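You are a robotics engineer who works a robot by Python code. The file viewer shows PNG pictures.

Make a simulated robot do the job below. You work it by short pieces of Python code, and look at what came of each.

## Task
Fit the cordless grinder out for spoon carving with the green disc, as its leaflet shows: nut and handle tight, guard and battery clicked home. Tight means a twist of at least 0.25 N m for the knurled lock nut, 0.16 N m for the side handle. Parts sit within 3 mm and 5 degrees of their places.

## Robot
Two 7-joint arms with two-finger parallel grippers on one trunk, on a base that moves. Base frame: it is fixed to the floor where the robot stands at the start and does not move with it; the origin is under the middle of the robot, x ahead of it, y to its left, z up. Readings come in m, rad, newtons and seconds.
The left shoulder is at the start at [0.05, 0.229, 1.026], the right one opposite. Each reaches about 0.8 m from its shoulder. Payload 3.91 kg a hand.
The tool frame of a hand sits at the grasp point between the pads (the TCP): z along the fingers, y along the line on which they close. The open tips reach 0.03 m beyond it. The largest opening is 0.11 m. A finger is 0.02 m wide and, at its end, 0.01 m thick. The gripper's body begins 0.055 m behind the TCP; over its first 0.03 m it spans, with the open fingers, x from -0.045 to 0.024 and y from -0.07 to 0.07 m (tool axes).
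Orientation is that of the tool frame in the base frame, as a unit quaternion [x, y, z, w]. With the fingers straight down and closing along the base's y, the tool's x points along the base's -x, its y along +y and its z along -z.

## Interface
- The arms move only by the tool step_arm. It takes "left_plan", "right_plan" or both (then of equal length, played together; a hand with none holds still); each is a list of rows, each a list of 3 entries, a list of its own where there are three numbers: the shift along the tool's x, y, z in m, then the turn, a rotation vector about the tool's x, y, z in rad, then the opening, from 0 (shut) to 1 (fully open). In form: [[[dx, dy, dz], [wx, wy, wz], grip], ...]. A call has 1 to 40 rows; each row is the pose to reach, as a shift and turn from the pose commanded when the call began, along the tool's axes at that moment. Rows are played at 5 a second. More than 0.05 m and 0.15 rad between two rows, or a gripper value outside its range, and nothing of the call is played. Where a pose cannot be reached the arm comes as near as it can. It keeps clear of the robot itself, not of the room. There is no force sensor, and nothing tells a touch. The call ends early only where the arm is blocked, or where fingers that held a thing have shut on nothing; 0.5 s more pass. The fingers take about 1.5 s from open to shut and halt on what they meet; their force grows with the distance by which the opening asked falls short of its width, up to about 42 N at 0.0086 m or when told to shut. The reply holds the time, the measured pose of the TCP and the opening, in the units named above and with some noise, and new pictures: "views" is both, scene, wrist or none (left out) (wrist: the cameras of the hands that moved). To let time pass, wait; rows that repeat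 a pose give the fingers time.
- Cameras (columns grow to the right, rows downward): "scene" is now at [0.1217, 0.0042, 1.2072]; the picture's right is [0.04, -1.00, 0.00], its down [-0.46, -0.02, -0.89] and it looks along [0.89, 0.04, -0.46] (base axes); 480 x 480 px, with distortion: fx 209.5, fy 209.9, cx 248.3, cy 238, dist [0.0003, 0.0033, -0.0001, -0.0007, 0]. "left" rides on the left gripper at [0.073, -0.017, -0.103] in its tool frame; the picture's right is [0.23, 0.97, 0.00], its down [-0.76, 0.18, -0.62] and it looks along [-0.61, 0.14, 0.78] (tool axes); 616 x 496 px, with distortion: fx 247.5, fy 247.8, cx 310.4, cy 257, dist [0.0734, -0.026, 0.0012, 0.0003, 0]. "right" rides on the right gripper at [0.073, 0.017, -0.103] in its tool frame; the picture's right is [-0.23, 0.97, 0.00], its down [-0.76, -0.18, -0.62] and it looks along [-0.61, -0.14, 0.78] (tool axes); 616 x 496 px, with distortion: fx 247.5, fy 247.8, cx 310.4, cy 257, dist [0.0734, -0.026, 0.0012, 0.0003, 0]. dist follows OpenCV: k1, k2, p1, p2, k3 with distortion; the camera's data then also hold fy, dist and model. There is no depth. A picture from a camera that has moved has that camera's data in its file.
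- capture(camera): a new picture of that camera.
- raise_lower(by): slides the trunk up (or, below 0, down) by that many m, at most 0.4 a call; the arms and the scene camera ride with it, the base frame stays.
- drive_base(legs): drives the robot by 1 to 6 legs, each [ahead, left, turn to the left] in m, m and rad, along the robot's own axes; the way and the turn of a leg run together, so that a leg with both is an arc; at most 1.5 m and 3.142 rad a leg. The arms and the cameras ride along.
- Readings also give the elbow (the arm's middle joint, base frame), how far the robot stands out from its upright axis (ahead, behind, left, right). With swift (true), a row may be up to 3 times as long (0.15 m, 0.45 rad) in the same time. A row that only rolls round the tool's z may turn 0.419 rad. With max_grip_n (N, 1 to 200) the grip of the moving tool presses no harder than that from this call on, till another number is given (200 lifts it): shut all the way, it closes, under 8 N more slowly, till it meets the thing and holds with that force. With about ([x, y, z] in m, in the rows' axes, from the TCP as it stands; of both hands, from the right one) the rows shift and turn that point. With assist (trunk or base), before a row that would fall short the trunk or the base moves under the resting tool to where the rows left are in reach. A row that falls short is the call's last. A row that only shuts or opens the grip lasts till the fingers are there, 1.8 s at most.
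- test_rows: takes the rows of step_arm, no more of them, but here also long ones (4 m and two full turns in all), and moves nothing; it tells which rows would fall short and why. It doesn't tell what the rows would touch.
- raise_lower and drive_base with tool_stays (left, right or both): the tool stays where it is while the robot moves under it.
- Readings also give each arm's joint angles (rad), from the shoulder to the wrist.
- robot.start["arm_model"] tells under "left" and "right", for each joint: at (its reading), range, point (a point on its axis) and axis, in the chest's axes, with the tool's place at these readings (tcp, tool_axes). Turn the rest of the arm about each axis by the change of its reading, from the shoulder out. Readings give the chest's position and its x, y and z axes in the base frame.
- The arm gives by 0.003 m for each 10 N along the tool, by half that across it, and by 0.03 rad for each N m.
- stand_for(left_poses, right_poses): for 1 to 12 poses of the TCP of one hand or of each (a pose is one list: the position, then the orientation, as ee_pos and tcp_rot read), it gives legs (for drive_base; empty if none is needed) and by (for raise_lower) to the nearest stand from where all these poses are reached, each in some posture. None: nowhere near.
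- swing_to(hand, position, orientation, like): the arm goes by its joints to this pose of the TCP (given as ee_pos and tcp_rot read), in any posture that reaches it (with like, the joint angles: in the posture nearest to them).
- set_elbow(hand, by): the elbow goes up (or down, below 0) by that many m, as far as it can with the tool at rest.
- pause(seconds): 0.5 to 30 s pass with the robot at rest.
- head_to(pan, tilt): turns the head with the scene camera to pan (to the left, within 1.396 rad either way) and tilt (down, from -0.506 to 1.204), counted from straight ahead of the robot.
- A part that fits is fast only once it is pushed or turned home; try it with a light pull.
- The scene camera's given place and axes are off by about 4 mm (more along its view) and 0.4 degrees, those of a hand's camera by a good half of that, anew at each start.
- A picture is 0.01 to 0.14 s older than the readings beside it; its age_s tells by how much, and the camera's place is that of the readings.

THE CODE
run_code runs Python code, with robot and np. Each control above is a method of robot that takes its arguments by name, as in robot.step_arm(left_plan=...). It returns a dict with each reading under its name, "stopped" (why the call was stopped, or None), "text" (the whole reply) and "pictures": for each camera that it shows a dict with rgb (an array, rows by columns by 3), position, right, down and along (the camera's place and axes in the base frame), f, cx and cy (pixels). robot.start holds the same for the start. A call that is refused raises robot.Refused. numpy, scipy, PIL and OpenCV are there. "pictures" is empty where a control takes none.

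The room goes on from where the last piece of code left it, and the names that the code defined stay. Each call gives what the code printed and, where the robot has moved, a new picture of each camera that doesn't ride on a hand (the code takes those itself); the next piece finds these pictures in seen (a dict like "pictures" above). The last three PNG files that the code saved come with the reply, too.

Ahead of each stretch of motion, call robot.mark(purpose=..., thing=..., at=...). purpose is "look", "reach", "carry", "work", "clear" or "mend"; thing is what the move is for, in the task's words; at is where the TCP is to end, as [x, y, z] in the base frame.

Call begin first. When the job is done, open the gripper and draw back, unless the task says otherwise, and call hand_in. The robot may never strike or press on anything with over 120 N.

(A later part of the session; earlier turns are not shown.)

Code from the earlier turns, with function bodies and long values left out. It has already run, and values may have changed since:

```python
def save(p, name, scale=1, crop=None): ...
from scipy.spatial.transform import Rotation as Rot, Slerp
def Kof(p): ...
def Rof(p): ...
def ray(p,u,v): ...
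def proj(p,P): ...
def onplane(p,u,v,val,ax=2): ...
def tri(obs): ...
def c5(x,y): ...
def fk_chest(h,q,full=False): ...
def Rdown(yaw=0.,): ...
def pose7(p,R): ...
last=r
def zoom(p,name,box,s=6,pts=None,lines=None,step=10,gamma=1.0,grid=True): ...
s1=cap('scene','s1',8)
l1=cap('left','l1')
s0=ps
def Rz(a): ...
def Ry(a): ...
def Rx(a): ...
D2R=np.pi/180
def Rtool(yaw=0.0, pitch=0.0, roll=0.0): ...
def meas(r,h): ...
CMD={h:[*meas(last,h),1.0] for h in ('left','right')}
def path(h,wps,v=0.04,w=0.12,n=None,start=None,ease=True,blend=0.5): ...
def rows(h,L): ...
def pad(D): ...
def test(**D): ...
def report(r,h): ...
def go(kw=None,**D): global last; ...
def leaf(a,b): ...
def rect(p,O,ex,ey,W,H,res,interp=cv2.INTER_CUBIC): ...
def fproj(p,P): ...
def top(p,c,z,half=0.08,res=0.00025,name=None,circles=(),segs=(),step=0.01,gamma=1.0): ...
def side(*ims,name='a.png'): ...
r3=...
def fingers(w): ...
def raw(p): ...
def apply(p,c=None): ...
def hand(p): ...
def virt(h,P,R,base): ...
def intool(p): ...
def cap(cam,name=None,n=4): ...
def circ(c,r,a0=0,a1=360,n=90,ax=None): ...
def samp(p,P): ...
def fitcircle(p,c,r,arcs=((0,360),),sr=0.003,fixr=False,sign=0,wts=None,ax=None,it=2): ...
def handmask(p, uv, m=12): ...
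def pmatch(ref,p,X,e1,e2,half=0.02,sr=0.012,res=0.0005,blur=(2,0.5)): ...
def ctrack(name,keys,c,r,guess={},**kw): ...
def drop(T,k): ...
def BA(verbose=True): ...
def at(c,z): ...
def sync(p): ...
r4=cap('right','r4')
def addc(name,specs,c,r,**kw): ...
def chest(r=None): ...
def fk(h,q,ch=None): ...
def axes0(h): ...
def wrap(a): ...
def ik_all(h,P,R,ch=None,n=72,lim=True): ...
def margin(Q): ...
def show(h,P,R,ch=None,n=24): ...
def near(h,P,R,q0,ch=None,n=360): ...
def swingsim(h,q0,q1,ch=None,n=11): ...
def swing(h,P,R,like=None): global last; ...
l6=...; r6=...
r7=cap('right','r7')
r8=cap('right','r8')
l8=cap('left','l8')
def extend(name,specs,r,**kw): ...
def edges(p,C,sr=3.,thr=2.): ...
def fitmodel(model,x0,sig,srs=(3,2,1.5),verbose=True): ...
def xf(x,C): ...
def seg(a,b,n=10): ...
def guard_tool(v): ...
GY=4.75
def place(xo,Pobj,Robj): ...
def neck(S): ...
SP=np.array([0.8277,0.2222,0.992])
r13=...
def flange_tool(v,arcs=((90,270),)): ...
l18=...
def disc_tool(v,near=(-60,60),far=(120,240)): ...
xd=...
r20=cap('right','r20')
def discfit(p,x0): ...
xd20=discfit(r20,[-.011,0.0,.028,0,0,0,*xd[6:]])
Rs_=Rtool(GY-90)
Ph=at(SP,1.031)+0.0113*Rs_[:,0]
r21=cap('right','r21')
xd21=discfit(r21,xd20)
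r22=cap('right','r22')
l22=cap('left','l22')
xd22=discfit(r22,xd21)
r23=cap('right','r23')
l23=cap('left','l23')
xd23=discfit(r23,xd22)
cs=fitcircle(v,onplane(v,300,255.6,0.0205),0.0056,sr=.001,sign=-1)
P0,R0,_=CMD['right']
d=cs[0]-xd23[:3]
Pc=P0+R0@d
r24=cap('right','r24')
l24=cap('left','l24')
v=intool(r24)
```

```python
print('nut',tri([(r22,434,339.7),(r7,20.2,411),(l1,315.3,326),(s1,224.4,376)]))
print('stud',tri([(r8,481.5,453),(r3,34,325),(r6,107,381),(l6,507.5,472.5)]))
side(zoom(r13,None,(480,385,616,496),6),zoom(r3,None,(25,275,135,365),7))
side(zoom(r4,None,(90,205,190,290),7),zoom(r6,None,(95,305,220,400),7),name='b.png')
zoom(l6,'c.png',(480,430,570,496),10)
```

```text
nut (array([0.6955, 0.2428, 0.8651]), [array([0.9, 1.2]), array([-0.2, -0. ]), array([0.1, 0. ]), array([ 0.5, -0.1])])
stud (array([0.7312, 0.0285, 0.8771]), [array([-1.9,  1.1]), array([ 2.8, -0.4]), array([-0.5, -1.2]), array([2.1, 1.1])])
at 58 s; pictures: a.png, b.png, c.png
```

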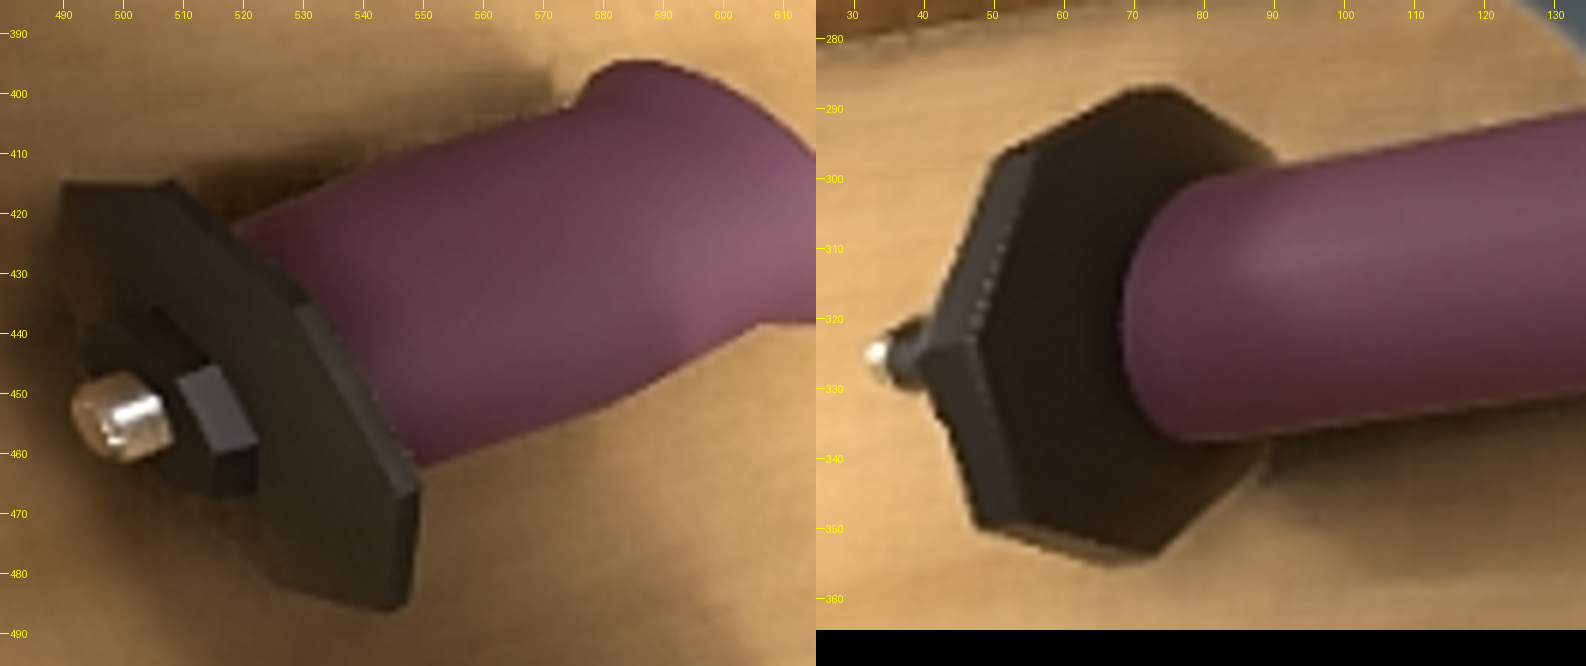

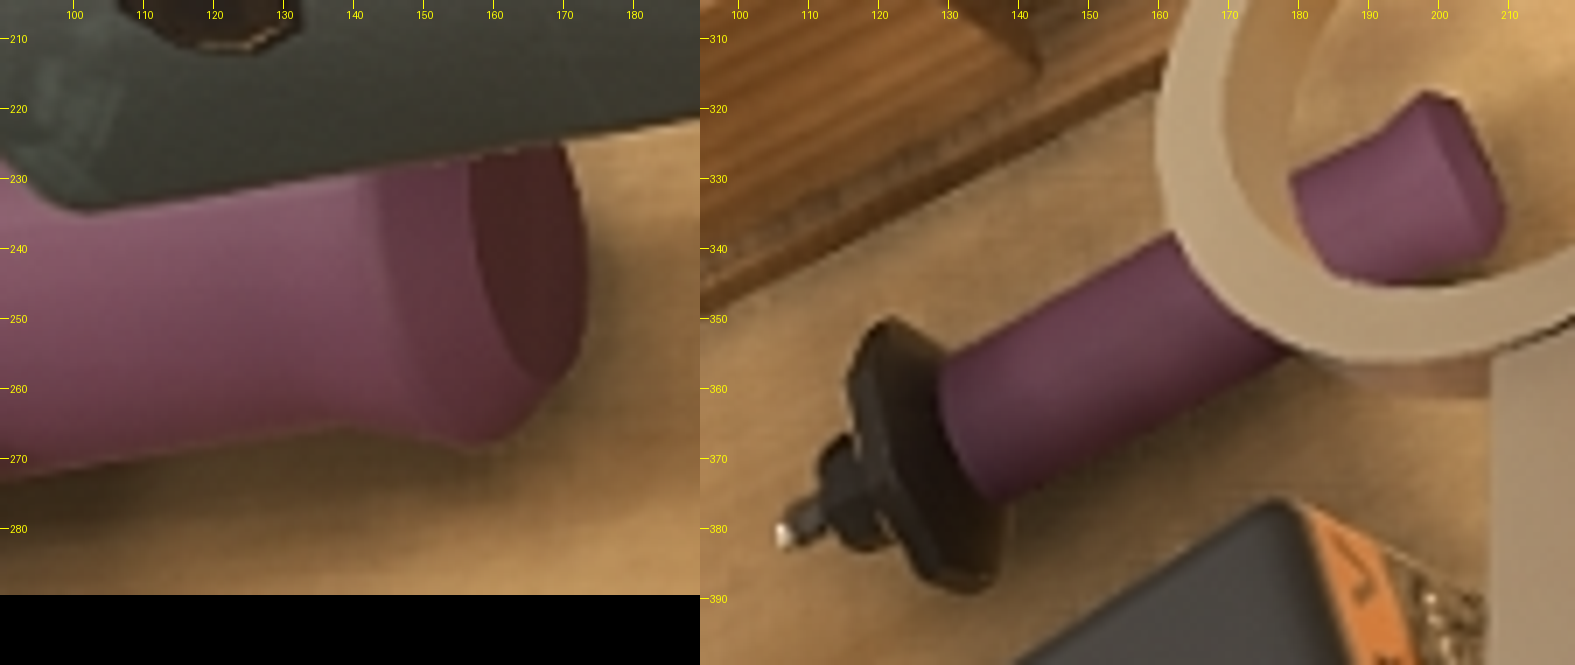

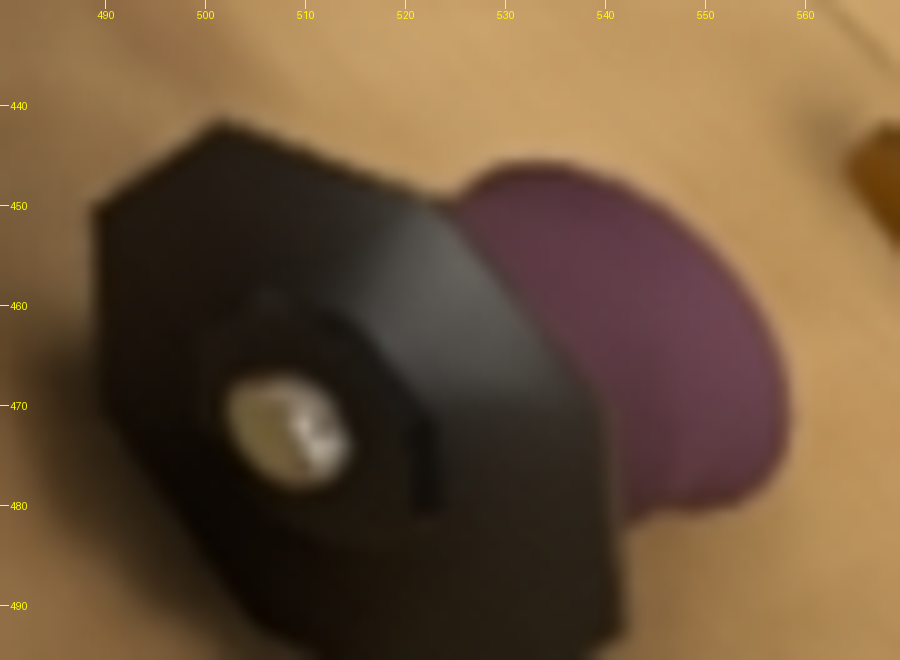

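```python
AXH=np.array([np.cos(GY*D2R),np.sin(GY*D2R),0]); BOSS=np.array([0.7879,0.2190,0.9255])
def Rcone(phi,th): return Rot.from_rotvec(AXH*phi*D2R).as_matrix()@Rtool(GY,th,180)
def best(h,P,R,ch=None,f=None):
    Q=ik_all(h,P,R,ch,n=72)
    if f is not None and len(Q): Q=Q[f(Q)]
    if not len(Q): return None
    return Q[np.argmax(margin(Q))]
for th in (35,50):
    print('th',th)
    q=best('right',np.array([0.736,-0.06,0.875]),Rtool(93,th+5,180),f=lambda Q:Q[:,5]>0); print(' pick',np.round(q,2),'%.2f'%margin(q))
    for phi in range(-90,91,30):
        q=best('right',BOSS-0.085*AXH,Rcone(phi,th),f=lambda Q:Q[:,5]>0)
        print(' ',phi,None if q is None else (np.round(q,2),'%.2f'%margin(q),np.round(fk('right',q)[2][[3,5]],2).tolist()))
# size of the gripper's body from the first picture
P,R=meas(robot.start,'left')
for n,(u,v) in dict(greenTL=(26,9),greenTR=(244,9),greenBL=(45,74),greenBR=(245,74),darkBL=(54,120),darkBR=(245,119),rack=(268,118)).items():
    print(n,R.T@(onplane(s0,u,v,P[0]-0.024,0)-P))
```

```text
th 35
 pick [ 1.19  1.13 -1.67  1.68 -1.04  0.85 -1.37] 0.83
  -90 None
  -60 None
  -30 (array([ 1.52, -0.16, -1.99,  1.62, -2.14,  1.78,  1.69]), '0.23', [[0.66, 0.01, 1.18], [0.59, 0.28, 1.06]])
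  0 (array([ 1.55,  0.1 , -1.96,  1.9 , -2.32,  1.42,  1.99]), '0.50', [[0.67, -0.07, 1.19], [0.59, 0.2, 1.08]])
  30 (array([ 1.51,  0.35, -2.02,  2.07, -2.72,  1.02,  2.36]), '0.14', [[0.66, -0.14, 1.18], [0.6, 0.13, 1.06]])
  60 (array([-0.07, -0.05, -0.42,  2.06, -2.65,  1.  ,  0.69]), '0.21', [[0.36, -0.06, 0.89], [0.61, 0.07, 1.0]])
  90 (array([ 0.16,  0.45, -0.84,  1.88, -1.84,  0.11,  0.69]), '0.64', [[0.43, -0.19, 0.92], [0.61, 0.05, 0.93]])
th 50
 pick [ 0.98  1.13 -1.49  1.55 -0.7   0.92 -1.71] 0.96
  -90 (array([ 0.35, -0.29, -1.19,  1.22,  1.78,  1.9 , -0.05]), '0.11', [[0.46, 0.03, 0.93], [0.55, 0.32, 0.93]])
  -60 (array([ 0.32, -0.27, -1.11,  1.47,  2.02,  1.86,  0.23]), '0.14', [[0.45, 0.03, 0.93], [0.55, 0.31, 0.99]])
  -30 (array([ 0.32, -0.17, -1.07,  1.73,  2.34,  1.8 ,  0.54]), '0.20', [[0.46, -0.0, 0.92], [0.55, 0.26, 1.03]])
  0 (array([ 1.63, -0.03, -2.15,  1.95, -2.52,  1.5 ,  2.26]), '0.34', [[0.67, -0.03, 1.21], [0.56, 0.2, 1.05]])
  30 (array([-0.18, -0.29, -0.56,  2.08,  2.8 ,  1.06,  0.6 ]), '0.06', [[0.32, 0.02, 0.91], [0.56, 0.14, 1.03]])
  60 (array([ 1.01,  0.52, -1.8 ,  2.07,  2.74,  1.01,  2.73]), '0.13', [[0.6, -0.2, 1.05], [0.57, 0.09, 0.99]])
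  90 (array([-0.17,  0.08, -0.54,  1.93, -2.38,  0.23,  0.8 ]), '0.48', [[0.32, -0.1, 0.9], [0.57, 0.08, 0.93]])
greenTL [ 0.024   0.0483 -0.0998]
greenTR [ 0.024  -0.0569 -0.0994]
greenBL [ 0.024   0.0511 -0.0753]
greenBR [ 0.024  -0.0572 -0.0751]
darkBL [ 0.024   0.0559 -0.0538]
darkBR [ 0.024  -0.057  -0.0546]
rack [ 0.024  -0.0701 -0.0551]
at 58 s; pictures: none, as the robot has not moved
```

```python
Pe=BOSS-0.105*AXH
for roll in (180,):
    print('left end-on roll',roll); show('left',Pe,Rtool(GY,90,roll))
c0,Rc0=chest()
for back,lf in ((0.1,0),(0.15,-0.1)):
    ch=(c0+Rc0@[-back,lf,0],Rc0); print('base back',back,lf); show('left',Pe,Rtool(GY,90,180),ch)
print('right from above'); show('right',BOSS-0.045*AXH,Rtool(GY))
for h in ('left','right'):
  for phi in range(-90,91,30):
    q=best(h,BOSS-0.07*AXH,Rot.from_rotvec(AXH*phi*D2R).as_matrix()@Rtool(GY,25),f=lambda Q:Q[:,5]>0)
    print(h,'swing',phi,None if q is None else (np.round(q,2),'%.2f'%margin(q),np.round(fk(h,q)[2][[3,5]],2).tolist()))
```

```text
left end-on roll 180
[-0.47 -0.21 -0.53  1.96 -1.85 -0.39 -1.71] m 0.19 elbow [0.21 0.29 0.93] err 0.0001
[-0.35 -0.04 -0.66  1.96 -1.64 -0.61 -1.79] m 0.36 elbow [0.24 0.35 0.91] err 0.0000
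[-0.21  0.12 -0.82  1.96 -1.5  -0.83 -1.79] m 0.52 elbow [0.27 0.4  0.9 ] err 0.0001
[-0.03  0.25 -1.    1.96 -1.38 -1.05 -1.75] m 0.56 elbow [0.32 0.44 0.9 ] err 0.0001
[ 0.17  0.35 -1.22  1.96 -1.26 -1.26 -1.69] m 0.56 elbow [0.37 0.47 0.91] err 0.0001
[ 0.39  0.4  -1.45  1.96 -1.13 -1.47 -1.61] m 0.54 elbow [0.43 0.49 0.93] err 0.0001
[ 0.62  0.4  -1.69  1.96 -0.99 -1.66 -1.5 ] m 0.35 elbow [0.49 0.49 0.96] err 0.0001
[ 0.84  0.35 -1.92  1.96 -0.83 -1.83 -1.36] m 0.17 elbow [0.54 0.48 1.  ] err 0.0001
[ 1.05  0.25 -2.13  1.96 -0.63 -1.98 -1.19] m 0.03 elbow [0.58 0.46 1.04] err 0.0001
[-0.47 -0.21 -0.53  1.96  1.3   0.39  1.43] m 0.19 elbow [0.21 0.29 0.93] err 0.0001
[-0.35 -0.04 -0.66  1.96  1.51  0.61  1.35] m 0.36 elbow [0.24 0.35 0.91] err 0.0001
[-0.21  0.12 -0.82  1.96  1.65  0.83  1.36] m 0.52 elbow [0.27 0.4  0.9 ] err 0.0001
[-0.03  0.25 -1.    1.96  1.77  1.05  1.39] m 0.56 elbow [0.32 0.44 0.9 ] err 0.0001
[ 0.17  0.35 -1.22  1.96  1.88  1.26  1.45] m 0.56 elbow [0.37 0.47 0.91] err 0.0001
[ 0.39  0.4  -1.45  1.96  2.01  1.47  1.54] m 0.54 elbow [0.43 0.49 0.93] err 0.0001
[ 0.62  0.4  -1.69  1.96  2.15  1.66  1.64] m 0.35 elbow [0.49 0.49 0.96] err 0.0001
[ 0.84  0.35 -1.92  1.96  2.32  1.83  1.78] m 0.17 elbow [0.54 0.48 1.  ] err 0.0001
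[ 1.05  0.25 -2.13  1.96  2.52  1.98  1.95] m 0.03 elbow [0.58 0.46 1.04] err 0.0001
base back 0.1 0
[-0.16 -0.29 -0.39  1.74 -1.57 -0.34 -1.92] m 0.11 elbow [0.2  0.27 0.91] err 0.0000
[-0.07 -0.11 -0.54  1.74 -1.43 -0.54 -1.89] m 0.29 elbow [0.22 0.32 0.9 ] err 0.0000
[ 0.04  0.04 -0.71  1.74 -1.32 -0.74 -1.82] m 0.45 elbow [0.25 0.37 0.89] err 0.0001
[ 0.19  0.18 -0.9   1.74 -1.21 -0.94 -1.74] m 0.58 elbow [0.29 0.42 0.9 ] err 0.0001
[ 0.36  0.29 -1.11  1.74 -1.09 -1.12 -1.64] m 0.69 elbow [0.33 0.45 0.92] err 0.0001
[ 0.55  0.35 -1.35  1.74 -0.97 -1.3  -1.53] m 0.71 elbow [0.38 0.47 0.95] err 0.0001
[ 0.76  0.37 -1.6   1.74 -0.82 -1.45 -1.4 ] m 0.55 elbow [0.42 0.48 0.99] err 0.0001
[ 0.97  0.34 -1.84  1.74 -0.67 -1.59 -1.26] m 0.42 elbow [0.46 0.47 1.03] err 0.0001
[ 1.16  0.27 -2.07  1.74 -0.49 -1.7  -1.08] m 0.31 elbow [0.49 0.46 1.07] err 0.0001
[ 1.33  0.15 -2.28  1.74 -0.29 -1.78 -0.89] m 0.23 elbow [0.52 0.43 1.12] err 0.0001
[ 1.46  0.01 -2.47  1.74 -0.08 -1.82 -0.69] m 0.10 elbow [0.53 0.39 1.15] err 0.0001
[-0.16 -0.29 -0.39  1.74  1.57  0.34  1.22] m 0.11 elbow [0.2  0.27 0.91] err 0.0001
[-0.07 -0.11 -0.54  1.74  1.71  0.54  1.25] m 0.29 elbow [0.22 0.32 0.9 ] err 0.0001
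[ 0.04  0.04 -0.71  1.74  1.82  0.74  1.32] m 0.45 elbow [0.25 0.37 0.89] err 0.0001
[ 0.19  0.18 -0.9   1.74  1.93  0.94  1.4 ] m 0.58 elbow [0.29 0.42 0.9 ] err 0.0001
[ 0.36  0.29 -1.11  1.74  2.05  1.12  1.5 ] m 0.69 elbow [0.33 0.45 0.92] err 0.0001
[ 0.55  0.35 -1.35  1.74  2.18  1.3   1.61] m 0.69 elbow [0.38 0.47 0.95] err 0.0001
[ 0.76  0.37 -1.6   1.74  2.32  1.45  1.74] m 0.55 elbow [0.42 0.48 0.99] err 0.0001
[ 0.97  0.34 -1.84  1.74  2.48  1.59  1.89] m 0.39 elbow [0.46 0.47 1.03] err 0.0001
[ 1.16  0.27 -2.07  1.74  2.66  1.7   2.06] m 0.21 elbow [0.49 0.46 1.07] err 0.0001
[ 1.33  0.15 -2.28  1.74  2.85  1.78  2.25] m 0.01 elbow [0.52 0.43 1.12] err 0.0001
base back 0.15 -0.1
[-0.05 -0.34 -0.01  1.74  0.05 -0.12  2.75] m 0.06 elbow [0.2  0.16 0.91] err 0.0001
[-0.04 -0.15 -0.18  1.74 -0.92 -0.22 -2.39] m 0.25 elbow [0.2  0.22 0.9 ] err 0.0000
[ 0.02  0.04 -0.35  1.74 -1.1  -0.4  -2.03] m 0.44 elbow [0.21 0.27 0.89] err 0.0000
[ 0.1   0.22 -0.53  1.74 -1.11 -0.58 -1.83] m 0.62 elbow [0.23 0.33 0.9 ] err 0.0000
[ 0.22  0.38 -0.74  1.74 -1.06 -0.76 -1.68] m 0.77 elbow [0.25 0.38 0.92] err 0.0001
[ 0.39  0.51 -0.98  1.74 -0.99 -0.93 -1.54] m 0.77 elbow [0.29 0.41 0.95] err 0.0001
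[ 0.6   0.59 -1.26  1.74 -0.9  -1.1  -1.4 ] m 0.77 elbow [0.33 0.44 0.99] err 0.0001
[ 0.83  0.62 -1.57  1.74 -0.79 -1.25 -1.25] m 0.76 elbow [0.36 0.45 1.03] err 0.0001
[ 1.07  0.59 -1.88  1.74 -0.66 -1.38 -1.1 ] m 0.62 elbow [0.4  0.44 1.07] err 0.0001
[ 1.28  0.51 -2.16  1.74 -0.52 -1.5  -0.93] m 0.40 elbow [0.44 0.42 1.11] err 0.0001
[ 1.44  0.38 -2.41  1.74 -0.36 -1.58 -0.74] m 0.16 elbow [0.46 0.39 1.15] err 0.0001
[-0.04 -0.15 -0.18  1.74  2.22  0.22  0.75] m 0.25 elbow [0.2  0.22 0.9 ] err 0.0001
[ 0.02  0.04 -0.35  1.74  2.04  0.4   1.11] m 0.44 elbow [0.21 0.27 0.89] err 0.0001
[ 0.1   0.22 -0.53  1.74  2.04  0.58  1.31] m 0.62 elbow [0.23 0.33 0.9 ] err 0.0001
[ 0.22  0.38 -0.74  1.74  2.08  0.76  1.46] m 0.77 elbow [0.25 0.38 0.92] err 0.0001
[ 0.39  0.51 -0.98  1.74  2.15  0.93  1.6 ] m 0.71 elbow [0.29 0.41 0.95] err 0.0001
[ 0.6   0.59 -1.26  1.74  2.24  1.1   1.74] m 0.62 elbow [0.33 0.44 0.99] err 0.0001
[ 0.83  0.62 -1.57  1.74  2.35  1.25  1.89] m 0.51 elbow [0.36 0.45 1.03] err 0.0001
[ 1.07  0.59 -1.88  1.74  2.48  1.38  2.05] m 0.39 elbow [0.4  0.44 1.07] err 0.0001
[ 1.28  0.51 -2.16  1.74  2.62  1.5   2.22] m 0.24 elbow [0.44 0.42 1.11] err 0.0001
[ 1.44  0.38 -2.41  1.74  2.78  1.58  2.4 ] m 0.08 elbow [0.46 0.39 1.15] err 0.0001
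right from above
[ 1.97 -0.17 -2.44  1.41  2.32 -0.83  1.08] m 0.12 elbow [0.64 0.01 1.31] err 0.0001
[ 1.85 -0.06 -2.26  1.41  2.05 -0.97  1.21] m 0.31 elbow [ 0.66 -0.02  1.28] err 0.0001
[ 1.72  0.03 -2.06  1.41  1.81 -1.13  1.28] m 0.44 elbow [ 0.67 -0.05  1.24] err 0.0001
[ 1.56  0.1  -1.84  1.41  1.61 -1.3   1.3 ] m 0.50 elbow [ 0.67 -0.07  1.2 ] err 0.0001
[ 1.4   0.12 -1.62  1.41  1.41 -1.47  1.29] m 0.53 elbow [ 0.67 -0.07  1.15] err 0.0001
[ 1.23  0.11 -1.4   1.41  1.21 -1.64  1.25] m 0.37 elbow [ 0.65 -0.07  1.1 ] err 0.0001
[ 1.07  0.07 -1.18  1.41  1.   -1.79  1.17] m 0.22 elbow [ 0.64 -0.06  1.06] err 0.0001
[ 0.92 -0.01 -0.98  1.41  0.77 -1.92  1.06] m 0.08 elbow [ 0.61 -0.04  1.02] err 0.0001
[ 1.97 -0.17 -2.44  1.41 -0.82  0.83 -2.06] m 0.12 elbow [0.64 0.01 1.31] err 0.0001
[ 1.85 -0.06 -2.26  1.41 -1.1   0.97 -1.93] m 0.31 elbow [ 0.66 -0.02  1.28] err 0.0001
[ 1.72  0.03 -2.06  1.41 -1.33  1.13 -1.86] m 0.44 elbow [ 0.67 -0.05  1.24] err 0.0001
[ 1.56  0.1  -1.84  1.41 -1.54  1.3  -1.84] m 0.50 elbow [ 0.67 -0.07  1.2 ] err 0.0001
[ 1.4   0.12 -1.62  1.41 -1.73  1.47 -1.85] m 0.53 elbow [ 0.67 -0.07  1.15] err 0.0001
[ 1.23  0.11 -1.4   1.41 -1.93  1.64 -1.89] m 0.37 elbow [ 0.65 -0.07  1.1 ] err 0.0001
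[ 1.07  0.07 -1.18  1.41 -2.14  1.79 -1.97] m 0.22 elbow [ 0.64 -0.06  1.06] err 0.0001
[ 0.92 -0.01 -0.98  1.41 -2.37  1.92 -2.08] m 0.08 elbow [ 0.61 -0.04  1.02] err 0.0001
left swing -90 (array([ 0.53,  0.79, -1.2 ,  1.81,  0.2 ,  0.28,  2.15]), '0.70', [[0.43, 0.59, 1.01], [0.62, 0.38, 0.93]])
left swing -60 (array([ 0.07,  0.21, -0.31,  2.02, -2.23,  1.11, -2.48]), '0.49', [[0.36, 0.44, 0.9], [0.63, 0.36, 1.01]])
left swing -30 (array([ 0.95,  0.67, -1.33,  2.08, -2.42,  1.08, -1.61]), '0.43', [[0.52, 0.57, 1.06], [0.63, 0.29, 1.07]])
left swing 0 (array([ 1.39,  0.39, -1.74,  1.96, -2.26,  1.45, -1.47]), '0.55', [[0.6, 0.5, 1.15], [0.64, 0.21, 1.1]])
left swing 30 (array([ 1.7 , -0.03, -2.11,  1.71, -1.89,  1.58, -1.47]), '0.38', [[0.63, 0.38, 1.23], [0.65, 0.12, 1.07]])
left swing 60 (array([ 1.59, -0.3 , -2.26,  1.38, -1.81,  1.92, -1.69]), '0.08', [[0.62, 0.29, 1.2], [0.65, 0.06, 1.01]])
left swing 90 None
right swing -90 None
right swing -60 None
right swing -30 (array([ 1.49, -0.15, -1.91,  1.48, -2.02,  1.77, -1.58]), '0.23', [[0.66, 0.01, 1.17], [0.63, 0.29, 1.07]])
right swing 0 (array([ 1.47,  0.16, -1.81,  1.79, -2.17,  1.41, -1.39]), '0.56', [[0.67, -0.08, 1.17], [0.64, 0.21, 1.1]])
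right swing 30 (array([ 1.43,  0.43, -1.86,  1.97, -2.42,  0.88, -1.15]), '0.44', [[0.65, -0.17, 1.16], [0.65, 0.12, 1.07]])
right swing 60 (array([ 0.32,  0.38, -0.75,  1.96, -2.37,  0.82, -2.08]), '0.50', [[0.47, -0.17, 0.93], [0.65, 0.06, 1.01]])
right swing 90 (array([ 0.99,  0.63, -1.79,  1.76,  1.38,  0.45,  1.19]), '0.75', [[0.59, -0.23, 1.06], [0.65, 0.04, 0.93]])
at 58 s; pictures: none, as the robot has not moved
```

```python
P0,R0,_=CMD['right']
L1=[(P0+R0@[0,0.0007,0],R0,CMD['right'][2]),(P0+R0@[0,0.0007,0],R0,1.0),(P0+R0@[0.002,0.0007,-0.008],R0,1.0),(P0+R0@[0.003,0,-0.03],R0,1.0)]
Rhh=Rtool(-87); Phh=np.array([0.734,-0.022,0.97])
L2=path('right',[(P0+[-0.015,0,0.06],R0),(at(Phh,1.06)+[0.01,0.03,0],Rhh,0.6),(Phh,Rhh,0.5)],start=L1[-1],v=0.04,blend=0.8)
t=test(right=L1+L2)
robot.mark(purpose="clear", thing="green disc", at=Phh.tolist())
go(right=L1+L2[:2])
r25=cap('right','r25'); l25=cap('left','l25')
side(zoom(r25,None,(200,230,380,370),5),zoom(l25,None,(320,240,450,350),7))
```

```text
TEST 16 every row is in reach
right t 59.8 pos [0.8088 0.2192 1.0636] err mm [ 0.1 -1.   1.3] rot err(base) mrad [ 4.3 -1.2 -0.7] open 0.11 
   q [ 1.588  0.028 -1.422  1.105 -1.623  1.709 -0.501] elbow [ 0.6683 -0.0456  1.2115] chest [0.2929 0.1458 1.2036] stopped None
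at 60 s; pictures: scene, a.png
```

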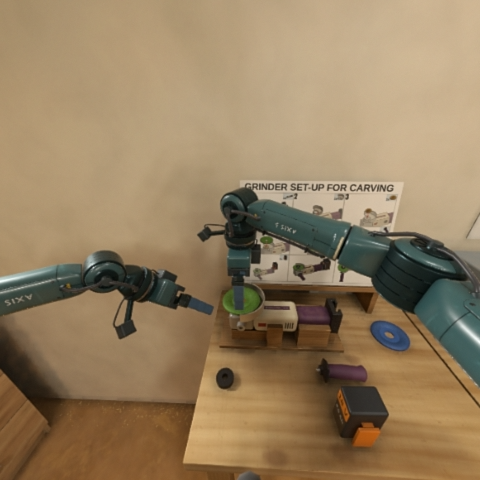

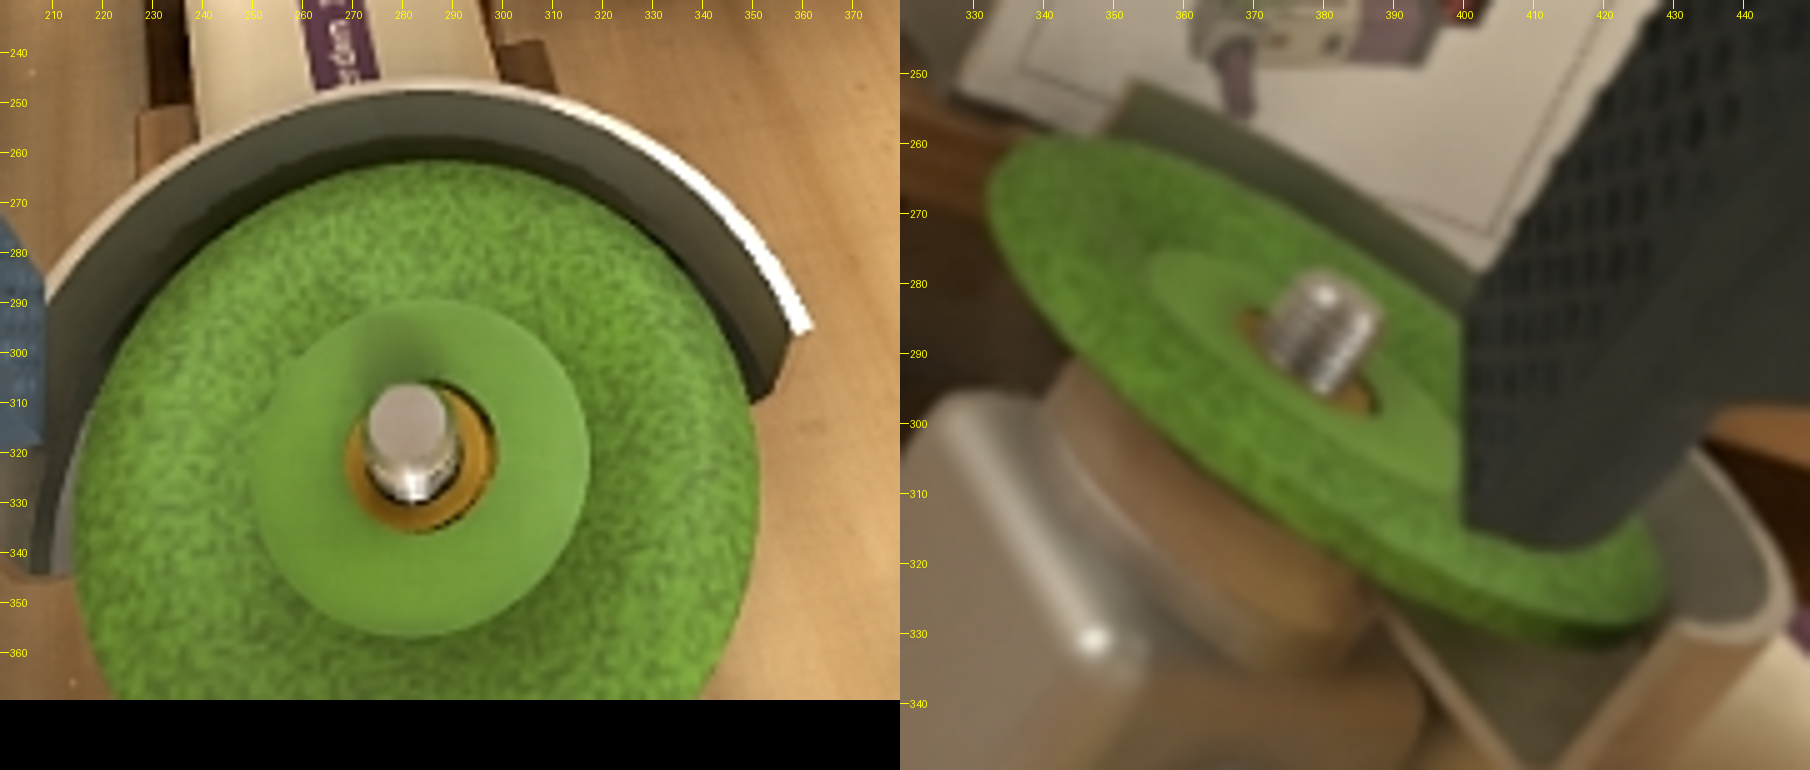

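```python
NUT=np.array([0.6952,0.2428,0.866]); Rn_=Rtool(30)
CMD['left'][0]=CMD['left'][0]+[-0.001,0.0018,0.0006]
LR=path('right',[(at(Phh,1.055)+[0.01,0.03,0],Rhh,0.6),(Phh,Rhh,0.5)],v=0.036,blend=1.0)
LL=[tuple(CMD['left'])]*2+path('left',[(at(NUT,0.99)+[0,0.02,0],Rtool(18,4),0.55),(at(NUT,0.915),Rn_,0.55)],v=0.035,w=0.13,blend=1.0)
t=test(right=LR,left=LL)
if 'every row' in t['text']:
    robot.mark(purpose="reach", thing="knurled lock nut", at=at(NUT,0.8855).tolist())
    go(right=LR,left=LL)
    r26=cap('right','r26'); l26=cap('left','l26'); s26=cap('scene','s26'); print(hand(l26)[0])
    def nut_tool(v,far=(95,265)):
        def m(x): return [(v,xf(x,C)) for C in [circ([0,0,0],x[8],*far,30),circ([0,0,x[6]],x[8],-55,55,20),circ([0,0,0],x[7],n=30)]]
        return m
    v=intool(l26); xn=fitmodel(nut_tool(v),[0,0,.049,0,0,0,.016,.007,.02],[.004]*2+[.0003]+[.00001]*3+[.002]*3,srs=(5,3,2,1.5))
    zoom(v,'a.png',(230,220,380,345),7,lines=[c for _,c in nut_tool(v)(xn)],gamma=0.7); zoom(r26,'b.png',(0,170,616,496),2.5,step=20)
```

```text
TEST 14 every row is in reach
right t 63.0 pos [ 0.7332 -0.0238  0.9688] err mm [-0.8 -1.8 -1.2] rot err(base) mrad [-2.8 -0.1  4.2] open 0.062 
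   q [ 1.346  0.869 -1.443  1.93  -1.723  1.58  -0.497] elbow [ 0.5903 -0.2859  1.1588] chest [0.294  0.1443 1.2053] stopped None
left t 63.0 pos [0.6947 0.2423 0.9169] err mm [-0.5 -0.5  1.9] rot err(base) mrad [-2.8 -4.9  0.3] open 0.0609 
   q [ 1.44   0.469 -1.733  1.827 -1.747  1.386 -1.311] elbow [0.5985 0.5209 1.1622] chest [0.294  0.1443 1.2053] stopped None
[0.6952 0.2431 0.9159]
fit [ 0.0005  0.0011  0.049  -0.      0.     -0.      0.0128  0.0069  0.0204] 
  res [(30, 0.0, 0.1), (20, -0.01, 0.09), (30, 0.01, 0.12)]
at 63 s; pictures: scene, a.png, b.png
```

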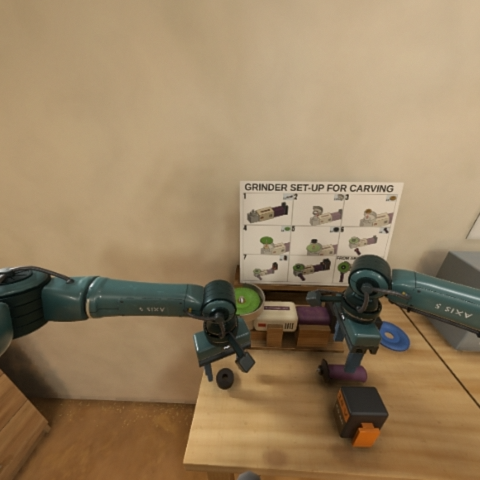

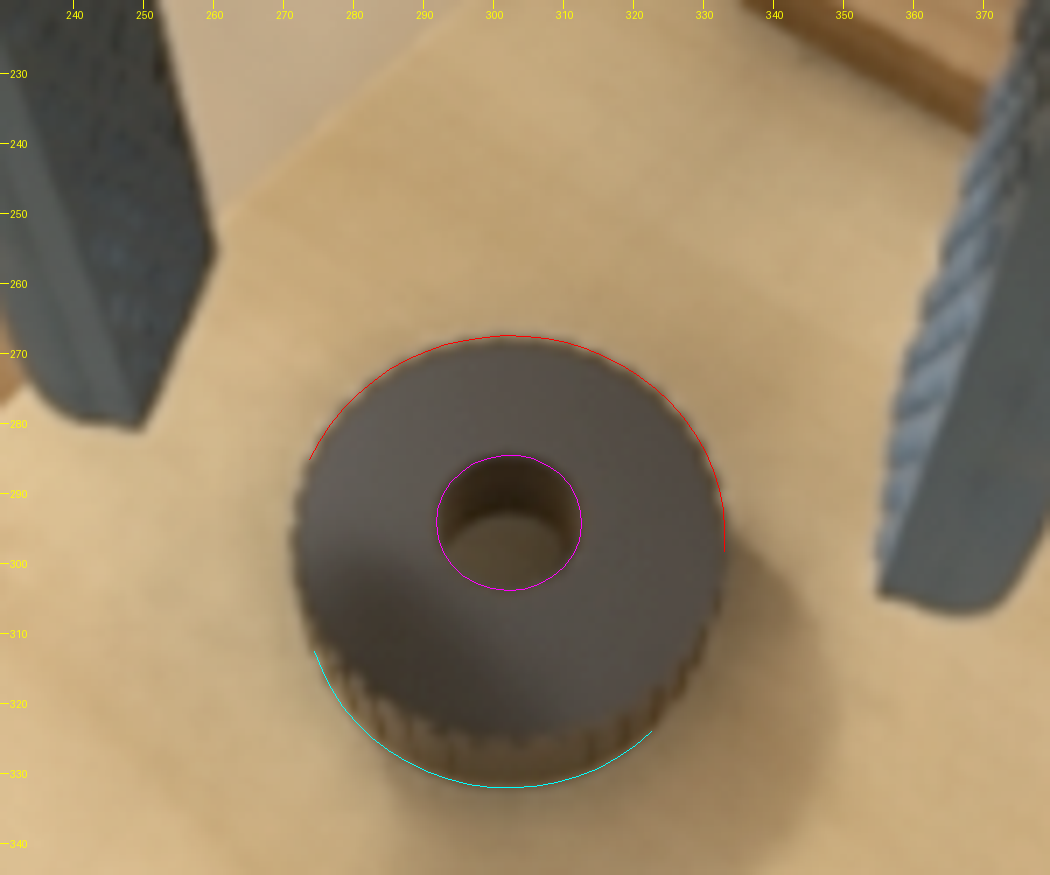

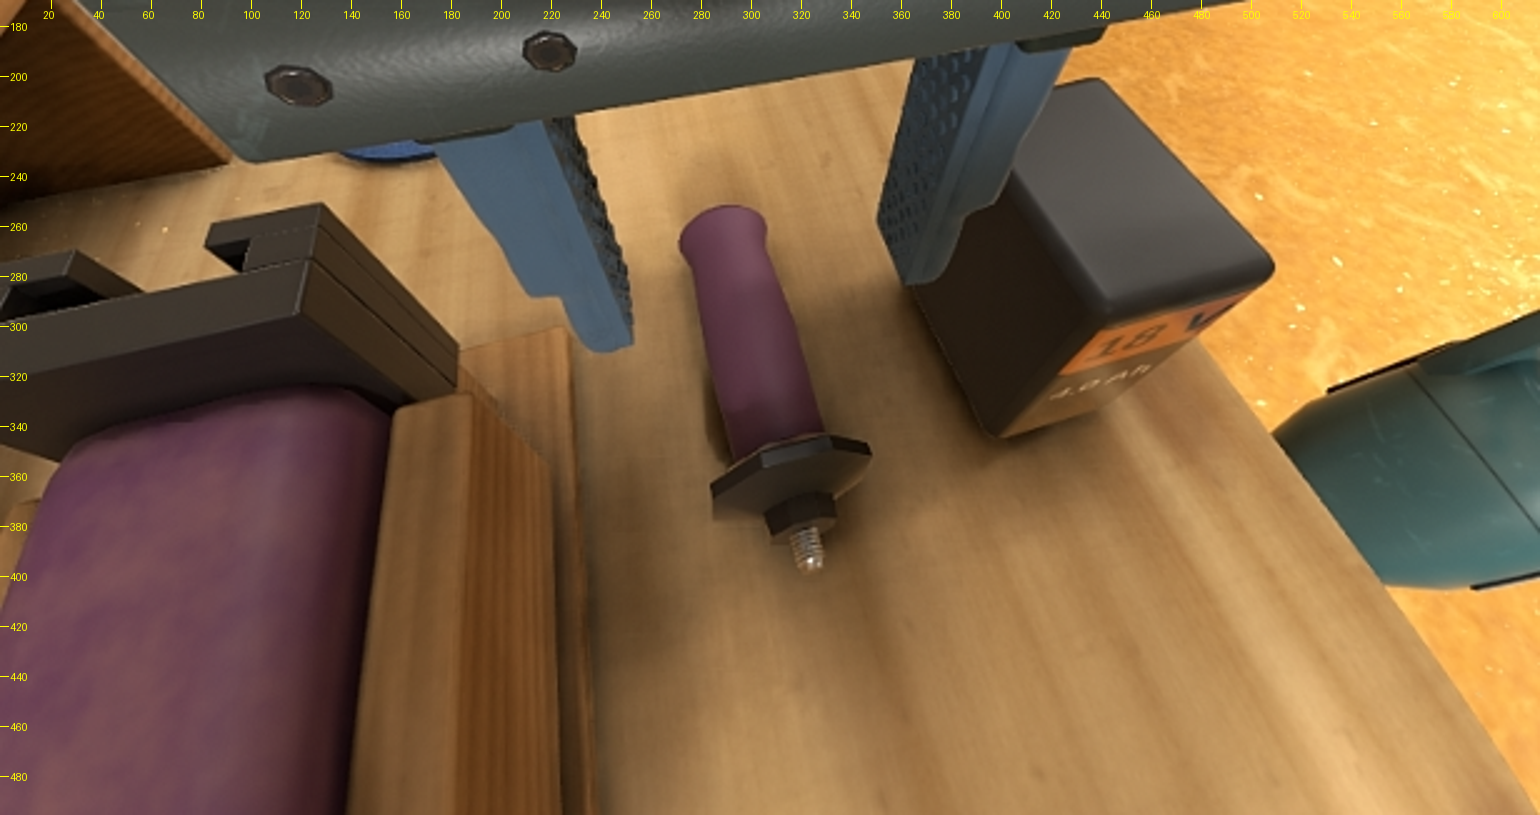

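```python
v=intool(l26); xn=fitmodel(nut_tool(v),[0,0,.052,0,0,0,.0135,.007,.0208],[.004]*2+[.0001]+[.00001]*3+[.002]*3,srs=(2,1.5))
P0,R0,_=CMD['left']; Pg=P0+R0@np.array([xn[0],xn[1],0.0308])
L=path('left',[(Pg,R0,0.47)],n=4)+[(Pg,R0,0.0)]
go(dict(max_grip_n=20),left=L)
l27=cap('left','l27'); v=intool(l27); print(hand(l27)[0])
xn27=fitmodel(nut_tool(v,(125,235)),[0,0,.021,0,0,0,*xn[6:]],[.004]*3+[.00001]*3+[.00001]*3,srs=(3,2,1.5))
zoom(v,'a.png',(230,220,380,345),7,lines=[c for _,c in nut_tool(v)(xn27)],gamma=0.7)
```

```text
fit [-0.0008  0.0014  0.052  -0.      0.      0.      0.0132  0.007   0.0208] 
  res [(30, -0.0, 0.1), (20, 0.0, 0.08), (30, 0.02, 0.1)]
left t 65.5 pos [0.6957 0.2415 0.8854] err mm [ 0.5 -3.   1.2] rot err(base) mrad [-2.4  1.4 -1.6] open 0.0402 
   q [ 1.384  0.456 -1.765  1.78  -1.798  1.337 -1.33 ] elbow [0.5958 0.5167 1.1484] chest [0.2939 0.1442 1.2053] stopped None
[0.6958 0.2429 0.8844]
fit [ 0.0005 -0.0002  0.0204  0.     -0.      0.      0.0132  0.007   0.0208] 
  res [(30, 0.0, 0.1), (20, -0.0, 0.1), (30, 0.1, 0.2)]
at 66 s; pictures: scene, a.png
```

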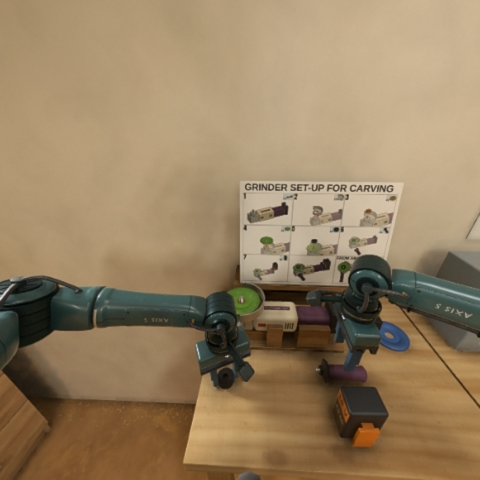

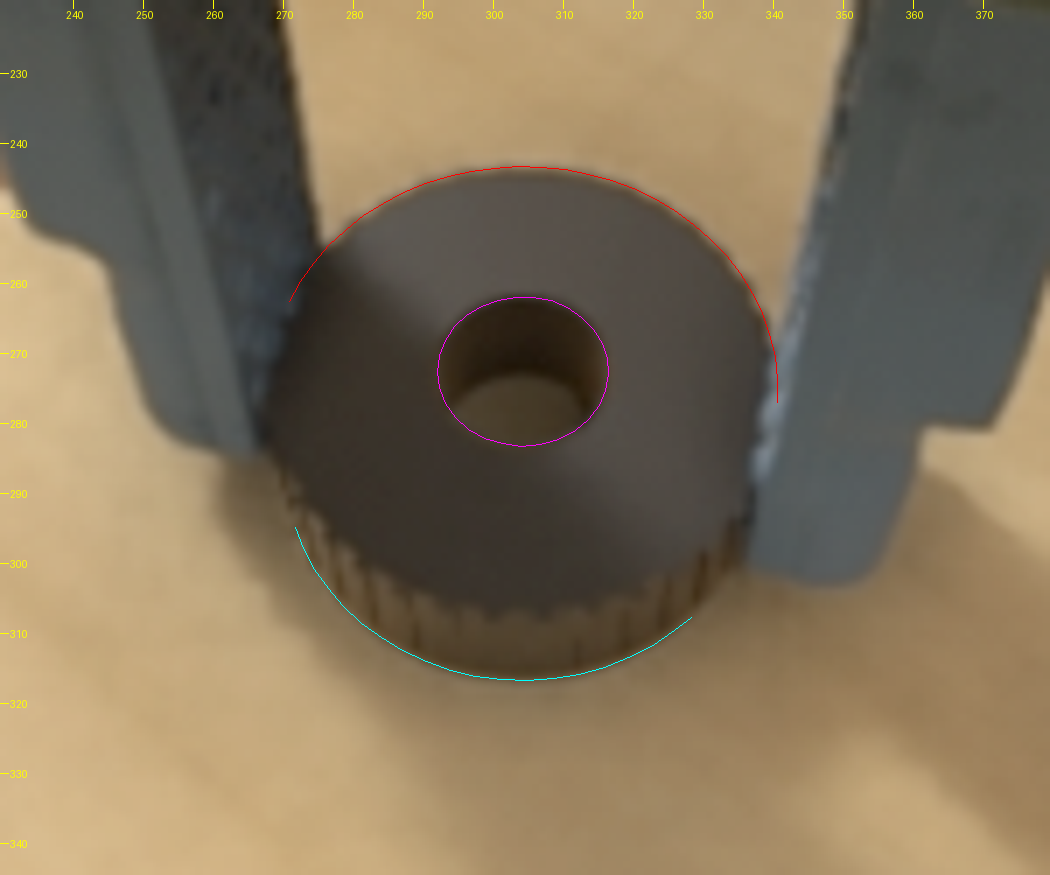

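```python
print(tri([(r13,214.5,245.5),(l8,327.5,252),(s1,239.8,282.3),(r22,176,332)]))
P0,R0,_=CMD['left']; Rn_=Rtool(125); Ph=at(SP,0.998+0.0343)+[-0.001,-0.0005,0]
L=path('left',[(at(P0,0.96),Rtool(40)),(at(P0,1.05)+[0.02,0,0],Rtool(70)),(at(Ph,1.06),Rtool(120)),(Ph,Rn_)],v=0.032,w=0.14,blend=0.9)
t=test(left=L+[(Ph,Rtool(y),0) for y in np.linspace(125,-38,9)[1:]])
if 'every row' in t['text']:
    robot.mark(purpose="carry", thing="knurled lock nut", at=at(Ph,1.025).tolist())
    go(left=L)
    l28=cap('left','l28'); s28=cap('scene','s28'); v=intool(l28); print(hand(l28)[0])
    xn28=fitmodel(nut_tool(v,(125,235)),xn27,[.004]*3+[.00001]*3+[.00001]*3,srs=(3,2,1.5))
    zoom(l28,'a.png',(200,200,410,400),6,lines=[circ(SP,.0056),circ(at(SP,.982),.025),circ(at(SP,.9815),.05),circ(at(SP,.995),.0583,185,365),circ(at(SP,.995),.0613,185,365)],gamma=0.7)
```

```text
(array([0.9117, 0.2397, 0.9721]), [array([-0.2, -0.6]), array([1.4, 1.2]), array([-0.1, -0.1]), array([-1.5,  2.6])])
TEST 24 every row is in reach
left t 69.2 pos [0.8272 0.2196 1.0323] err mm [ 0.5 -2.1  0. ] rot err(base) mrad [-0.9 -1.8  4. ] open 0.0402 
   q [ 1.623  0.206 -1.599  1.199 -1.518  1.571 -0.044] elbow [0.6282 0.4445 1.2192] chest [0.294  0.1443 1.2049] stopped None
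[0.8291 0.2205 1.0316]
fit [ 0.0005 -0.0002  0.0204  0.     -0.     -0.      0.0132  0.007   0.0208] 
  res [(30, -0.0, 0.01), (20, 0.05, 0.1), (30, 0.0, 0.2)]
at 69 s; pictures: scene, a.png
```

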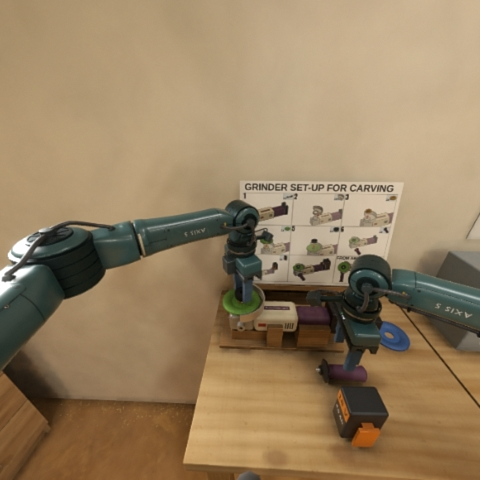

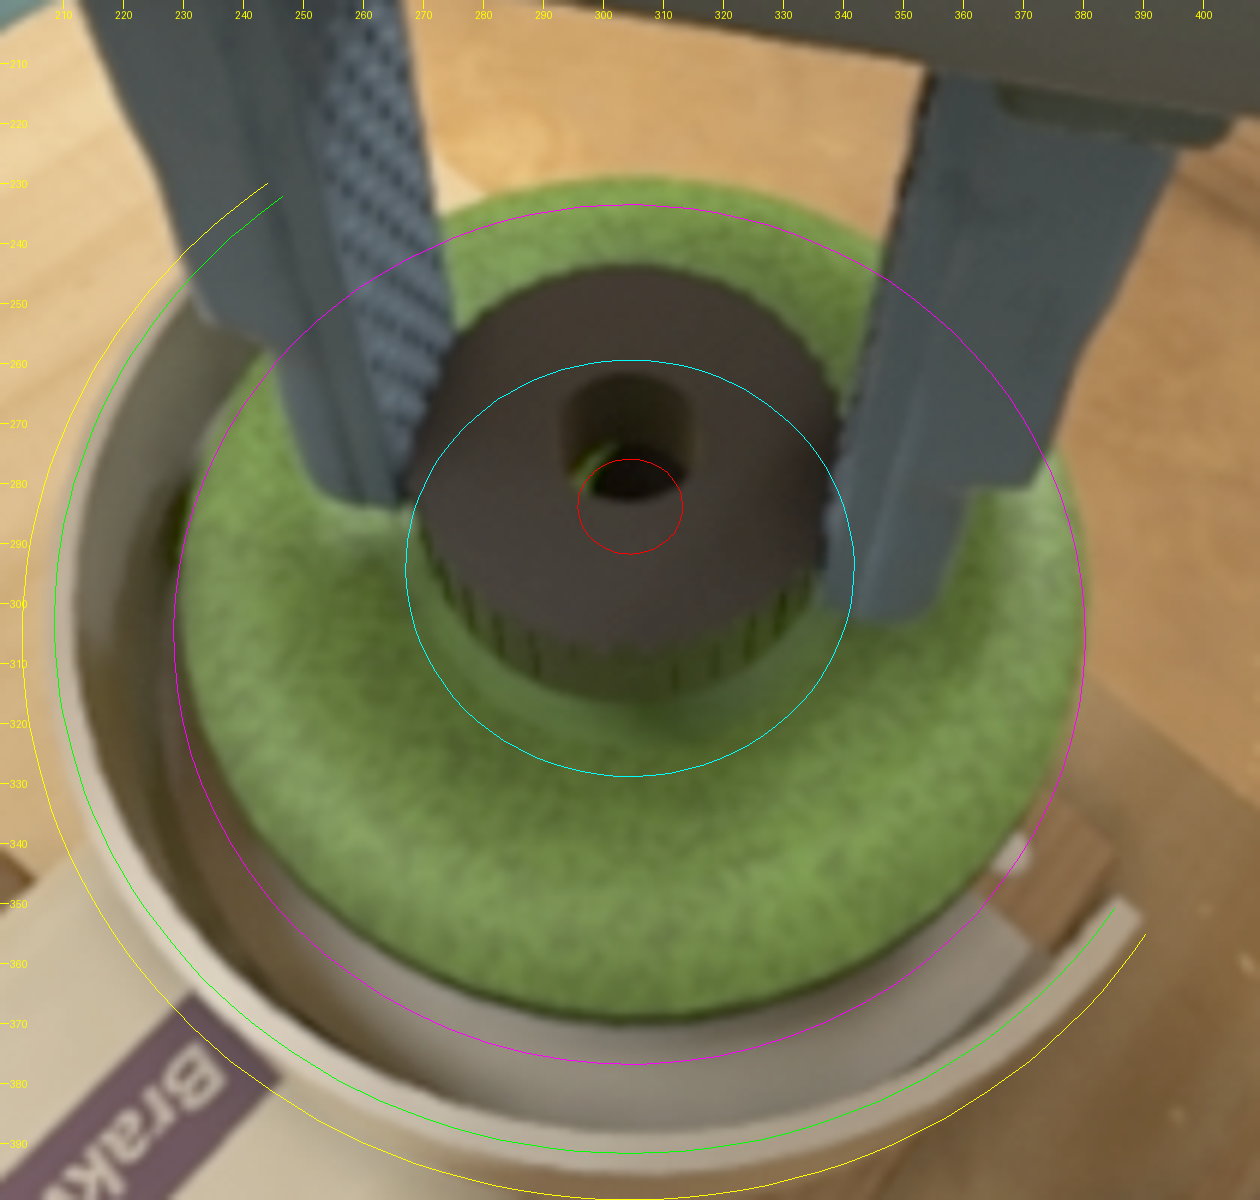

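```python
def wall_model(p,a0=190,a1=360):
    def m(x): return [(p,circ(x[:3],x[3]-x[4],a0,a1,40)),(p,circ(x[:3],x[3]+x[4],a0,a1,40))]
    return m
for p,a0,a1 in ((r13,187,315),(r25,187,335)):
    print(fitmodel(wall_model(p,a0,a1),[*at(SP,.9952),.0598,.0016],[.004,.004,.00001,.002,.001],srs=(2.5,1.5,1.2),verbose=False))
print('spindle r13',fitcircle(r13,SP,.0056,sr=.0015),'ring',fitcircle(r13,at(SP,.970),.0257,arcs=((20,120),),sr=.002,fixr=True)); print('spindle r25',fitcircle(r25,onplane(r25,281,313.8,.992),.0056,sr=.001,sign=-1))
c_=at(SP,.9952)+hand(l28)[1]@[-.002,-.001,0]
for sz,sr_ in ((.00001,.002),(.004,.00001)):
    xw=fitmodel(wall_model(l28,210,362),[*c_,.0598,.0016],[.004,.004,sz,sr_,.001],srs=(2.5,1.5,1.2))
    P,R=hand(l28); print('in tool',R.T@(xw[:3]-P))
zoom(l28,'a.png',(280,250,330,300),16,gamma=0.5,lines=[circ(at(xw,xw[2]-.0045),.0068)])
```

```text
[0.827  0.221  0.9952 0.0589 0.0013]
[0.8261 0.2218 0.9952 0.058  0.0001]
spindle r13 (array([0.8282, 0.2218, 0.992 ]), np.float64(0.005491804993415484), np.float64(0.06), 86) ring (array([0.8276, 0.2216, 0.97  ]), 0.0257, np.float64(0.07), 25)
spindle r25 (array([0.8259, 0.2204, 0.992 ]), np.float64(0.0055499753298469635), np.float64(0.09), 85)
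fit [0.828  0.2232 0.9952 0.0588 0.0013] 
  res [(40, -0.0, 0.09), (40, -0.01, 0.08)]
in tool [-0.0029 -0.0005  0.0364]
fit [0.827  0.2241 0.9927 0.0598 0.0014] 
  res [(40, -0.0, 0.09), (40, -0.01, 0.08)]
in tool [-0.0042 -0.0002  0.0388]
at 69 s; pictures: a.png
```

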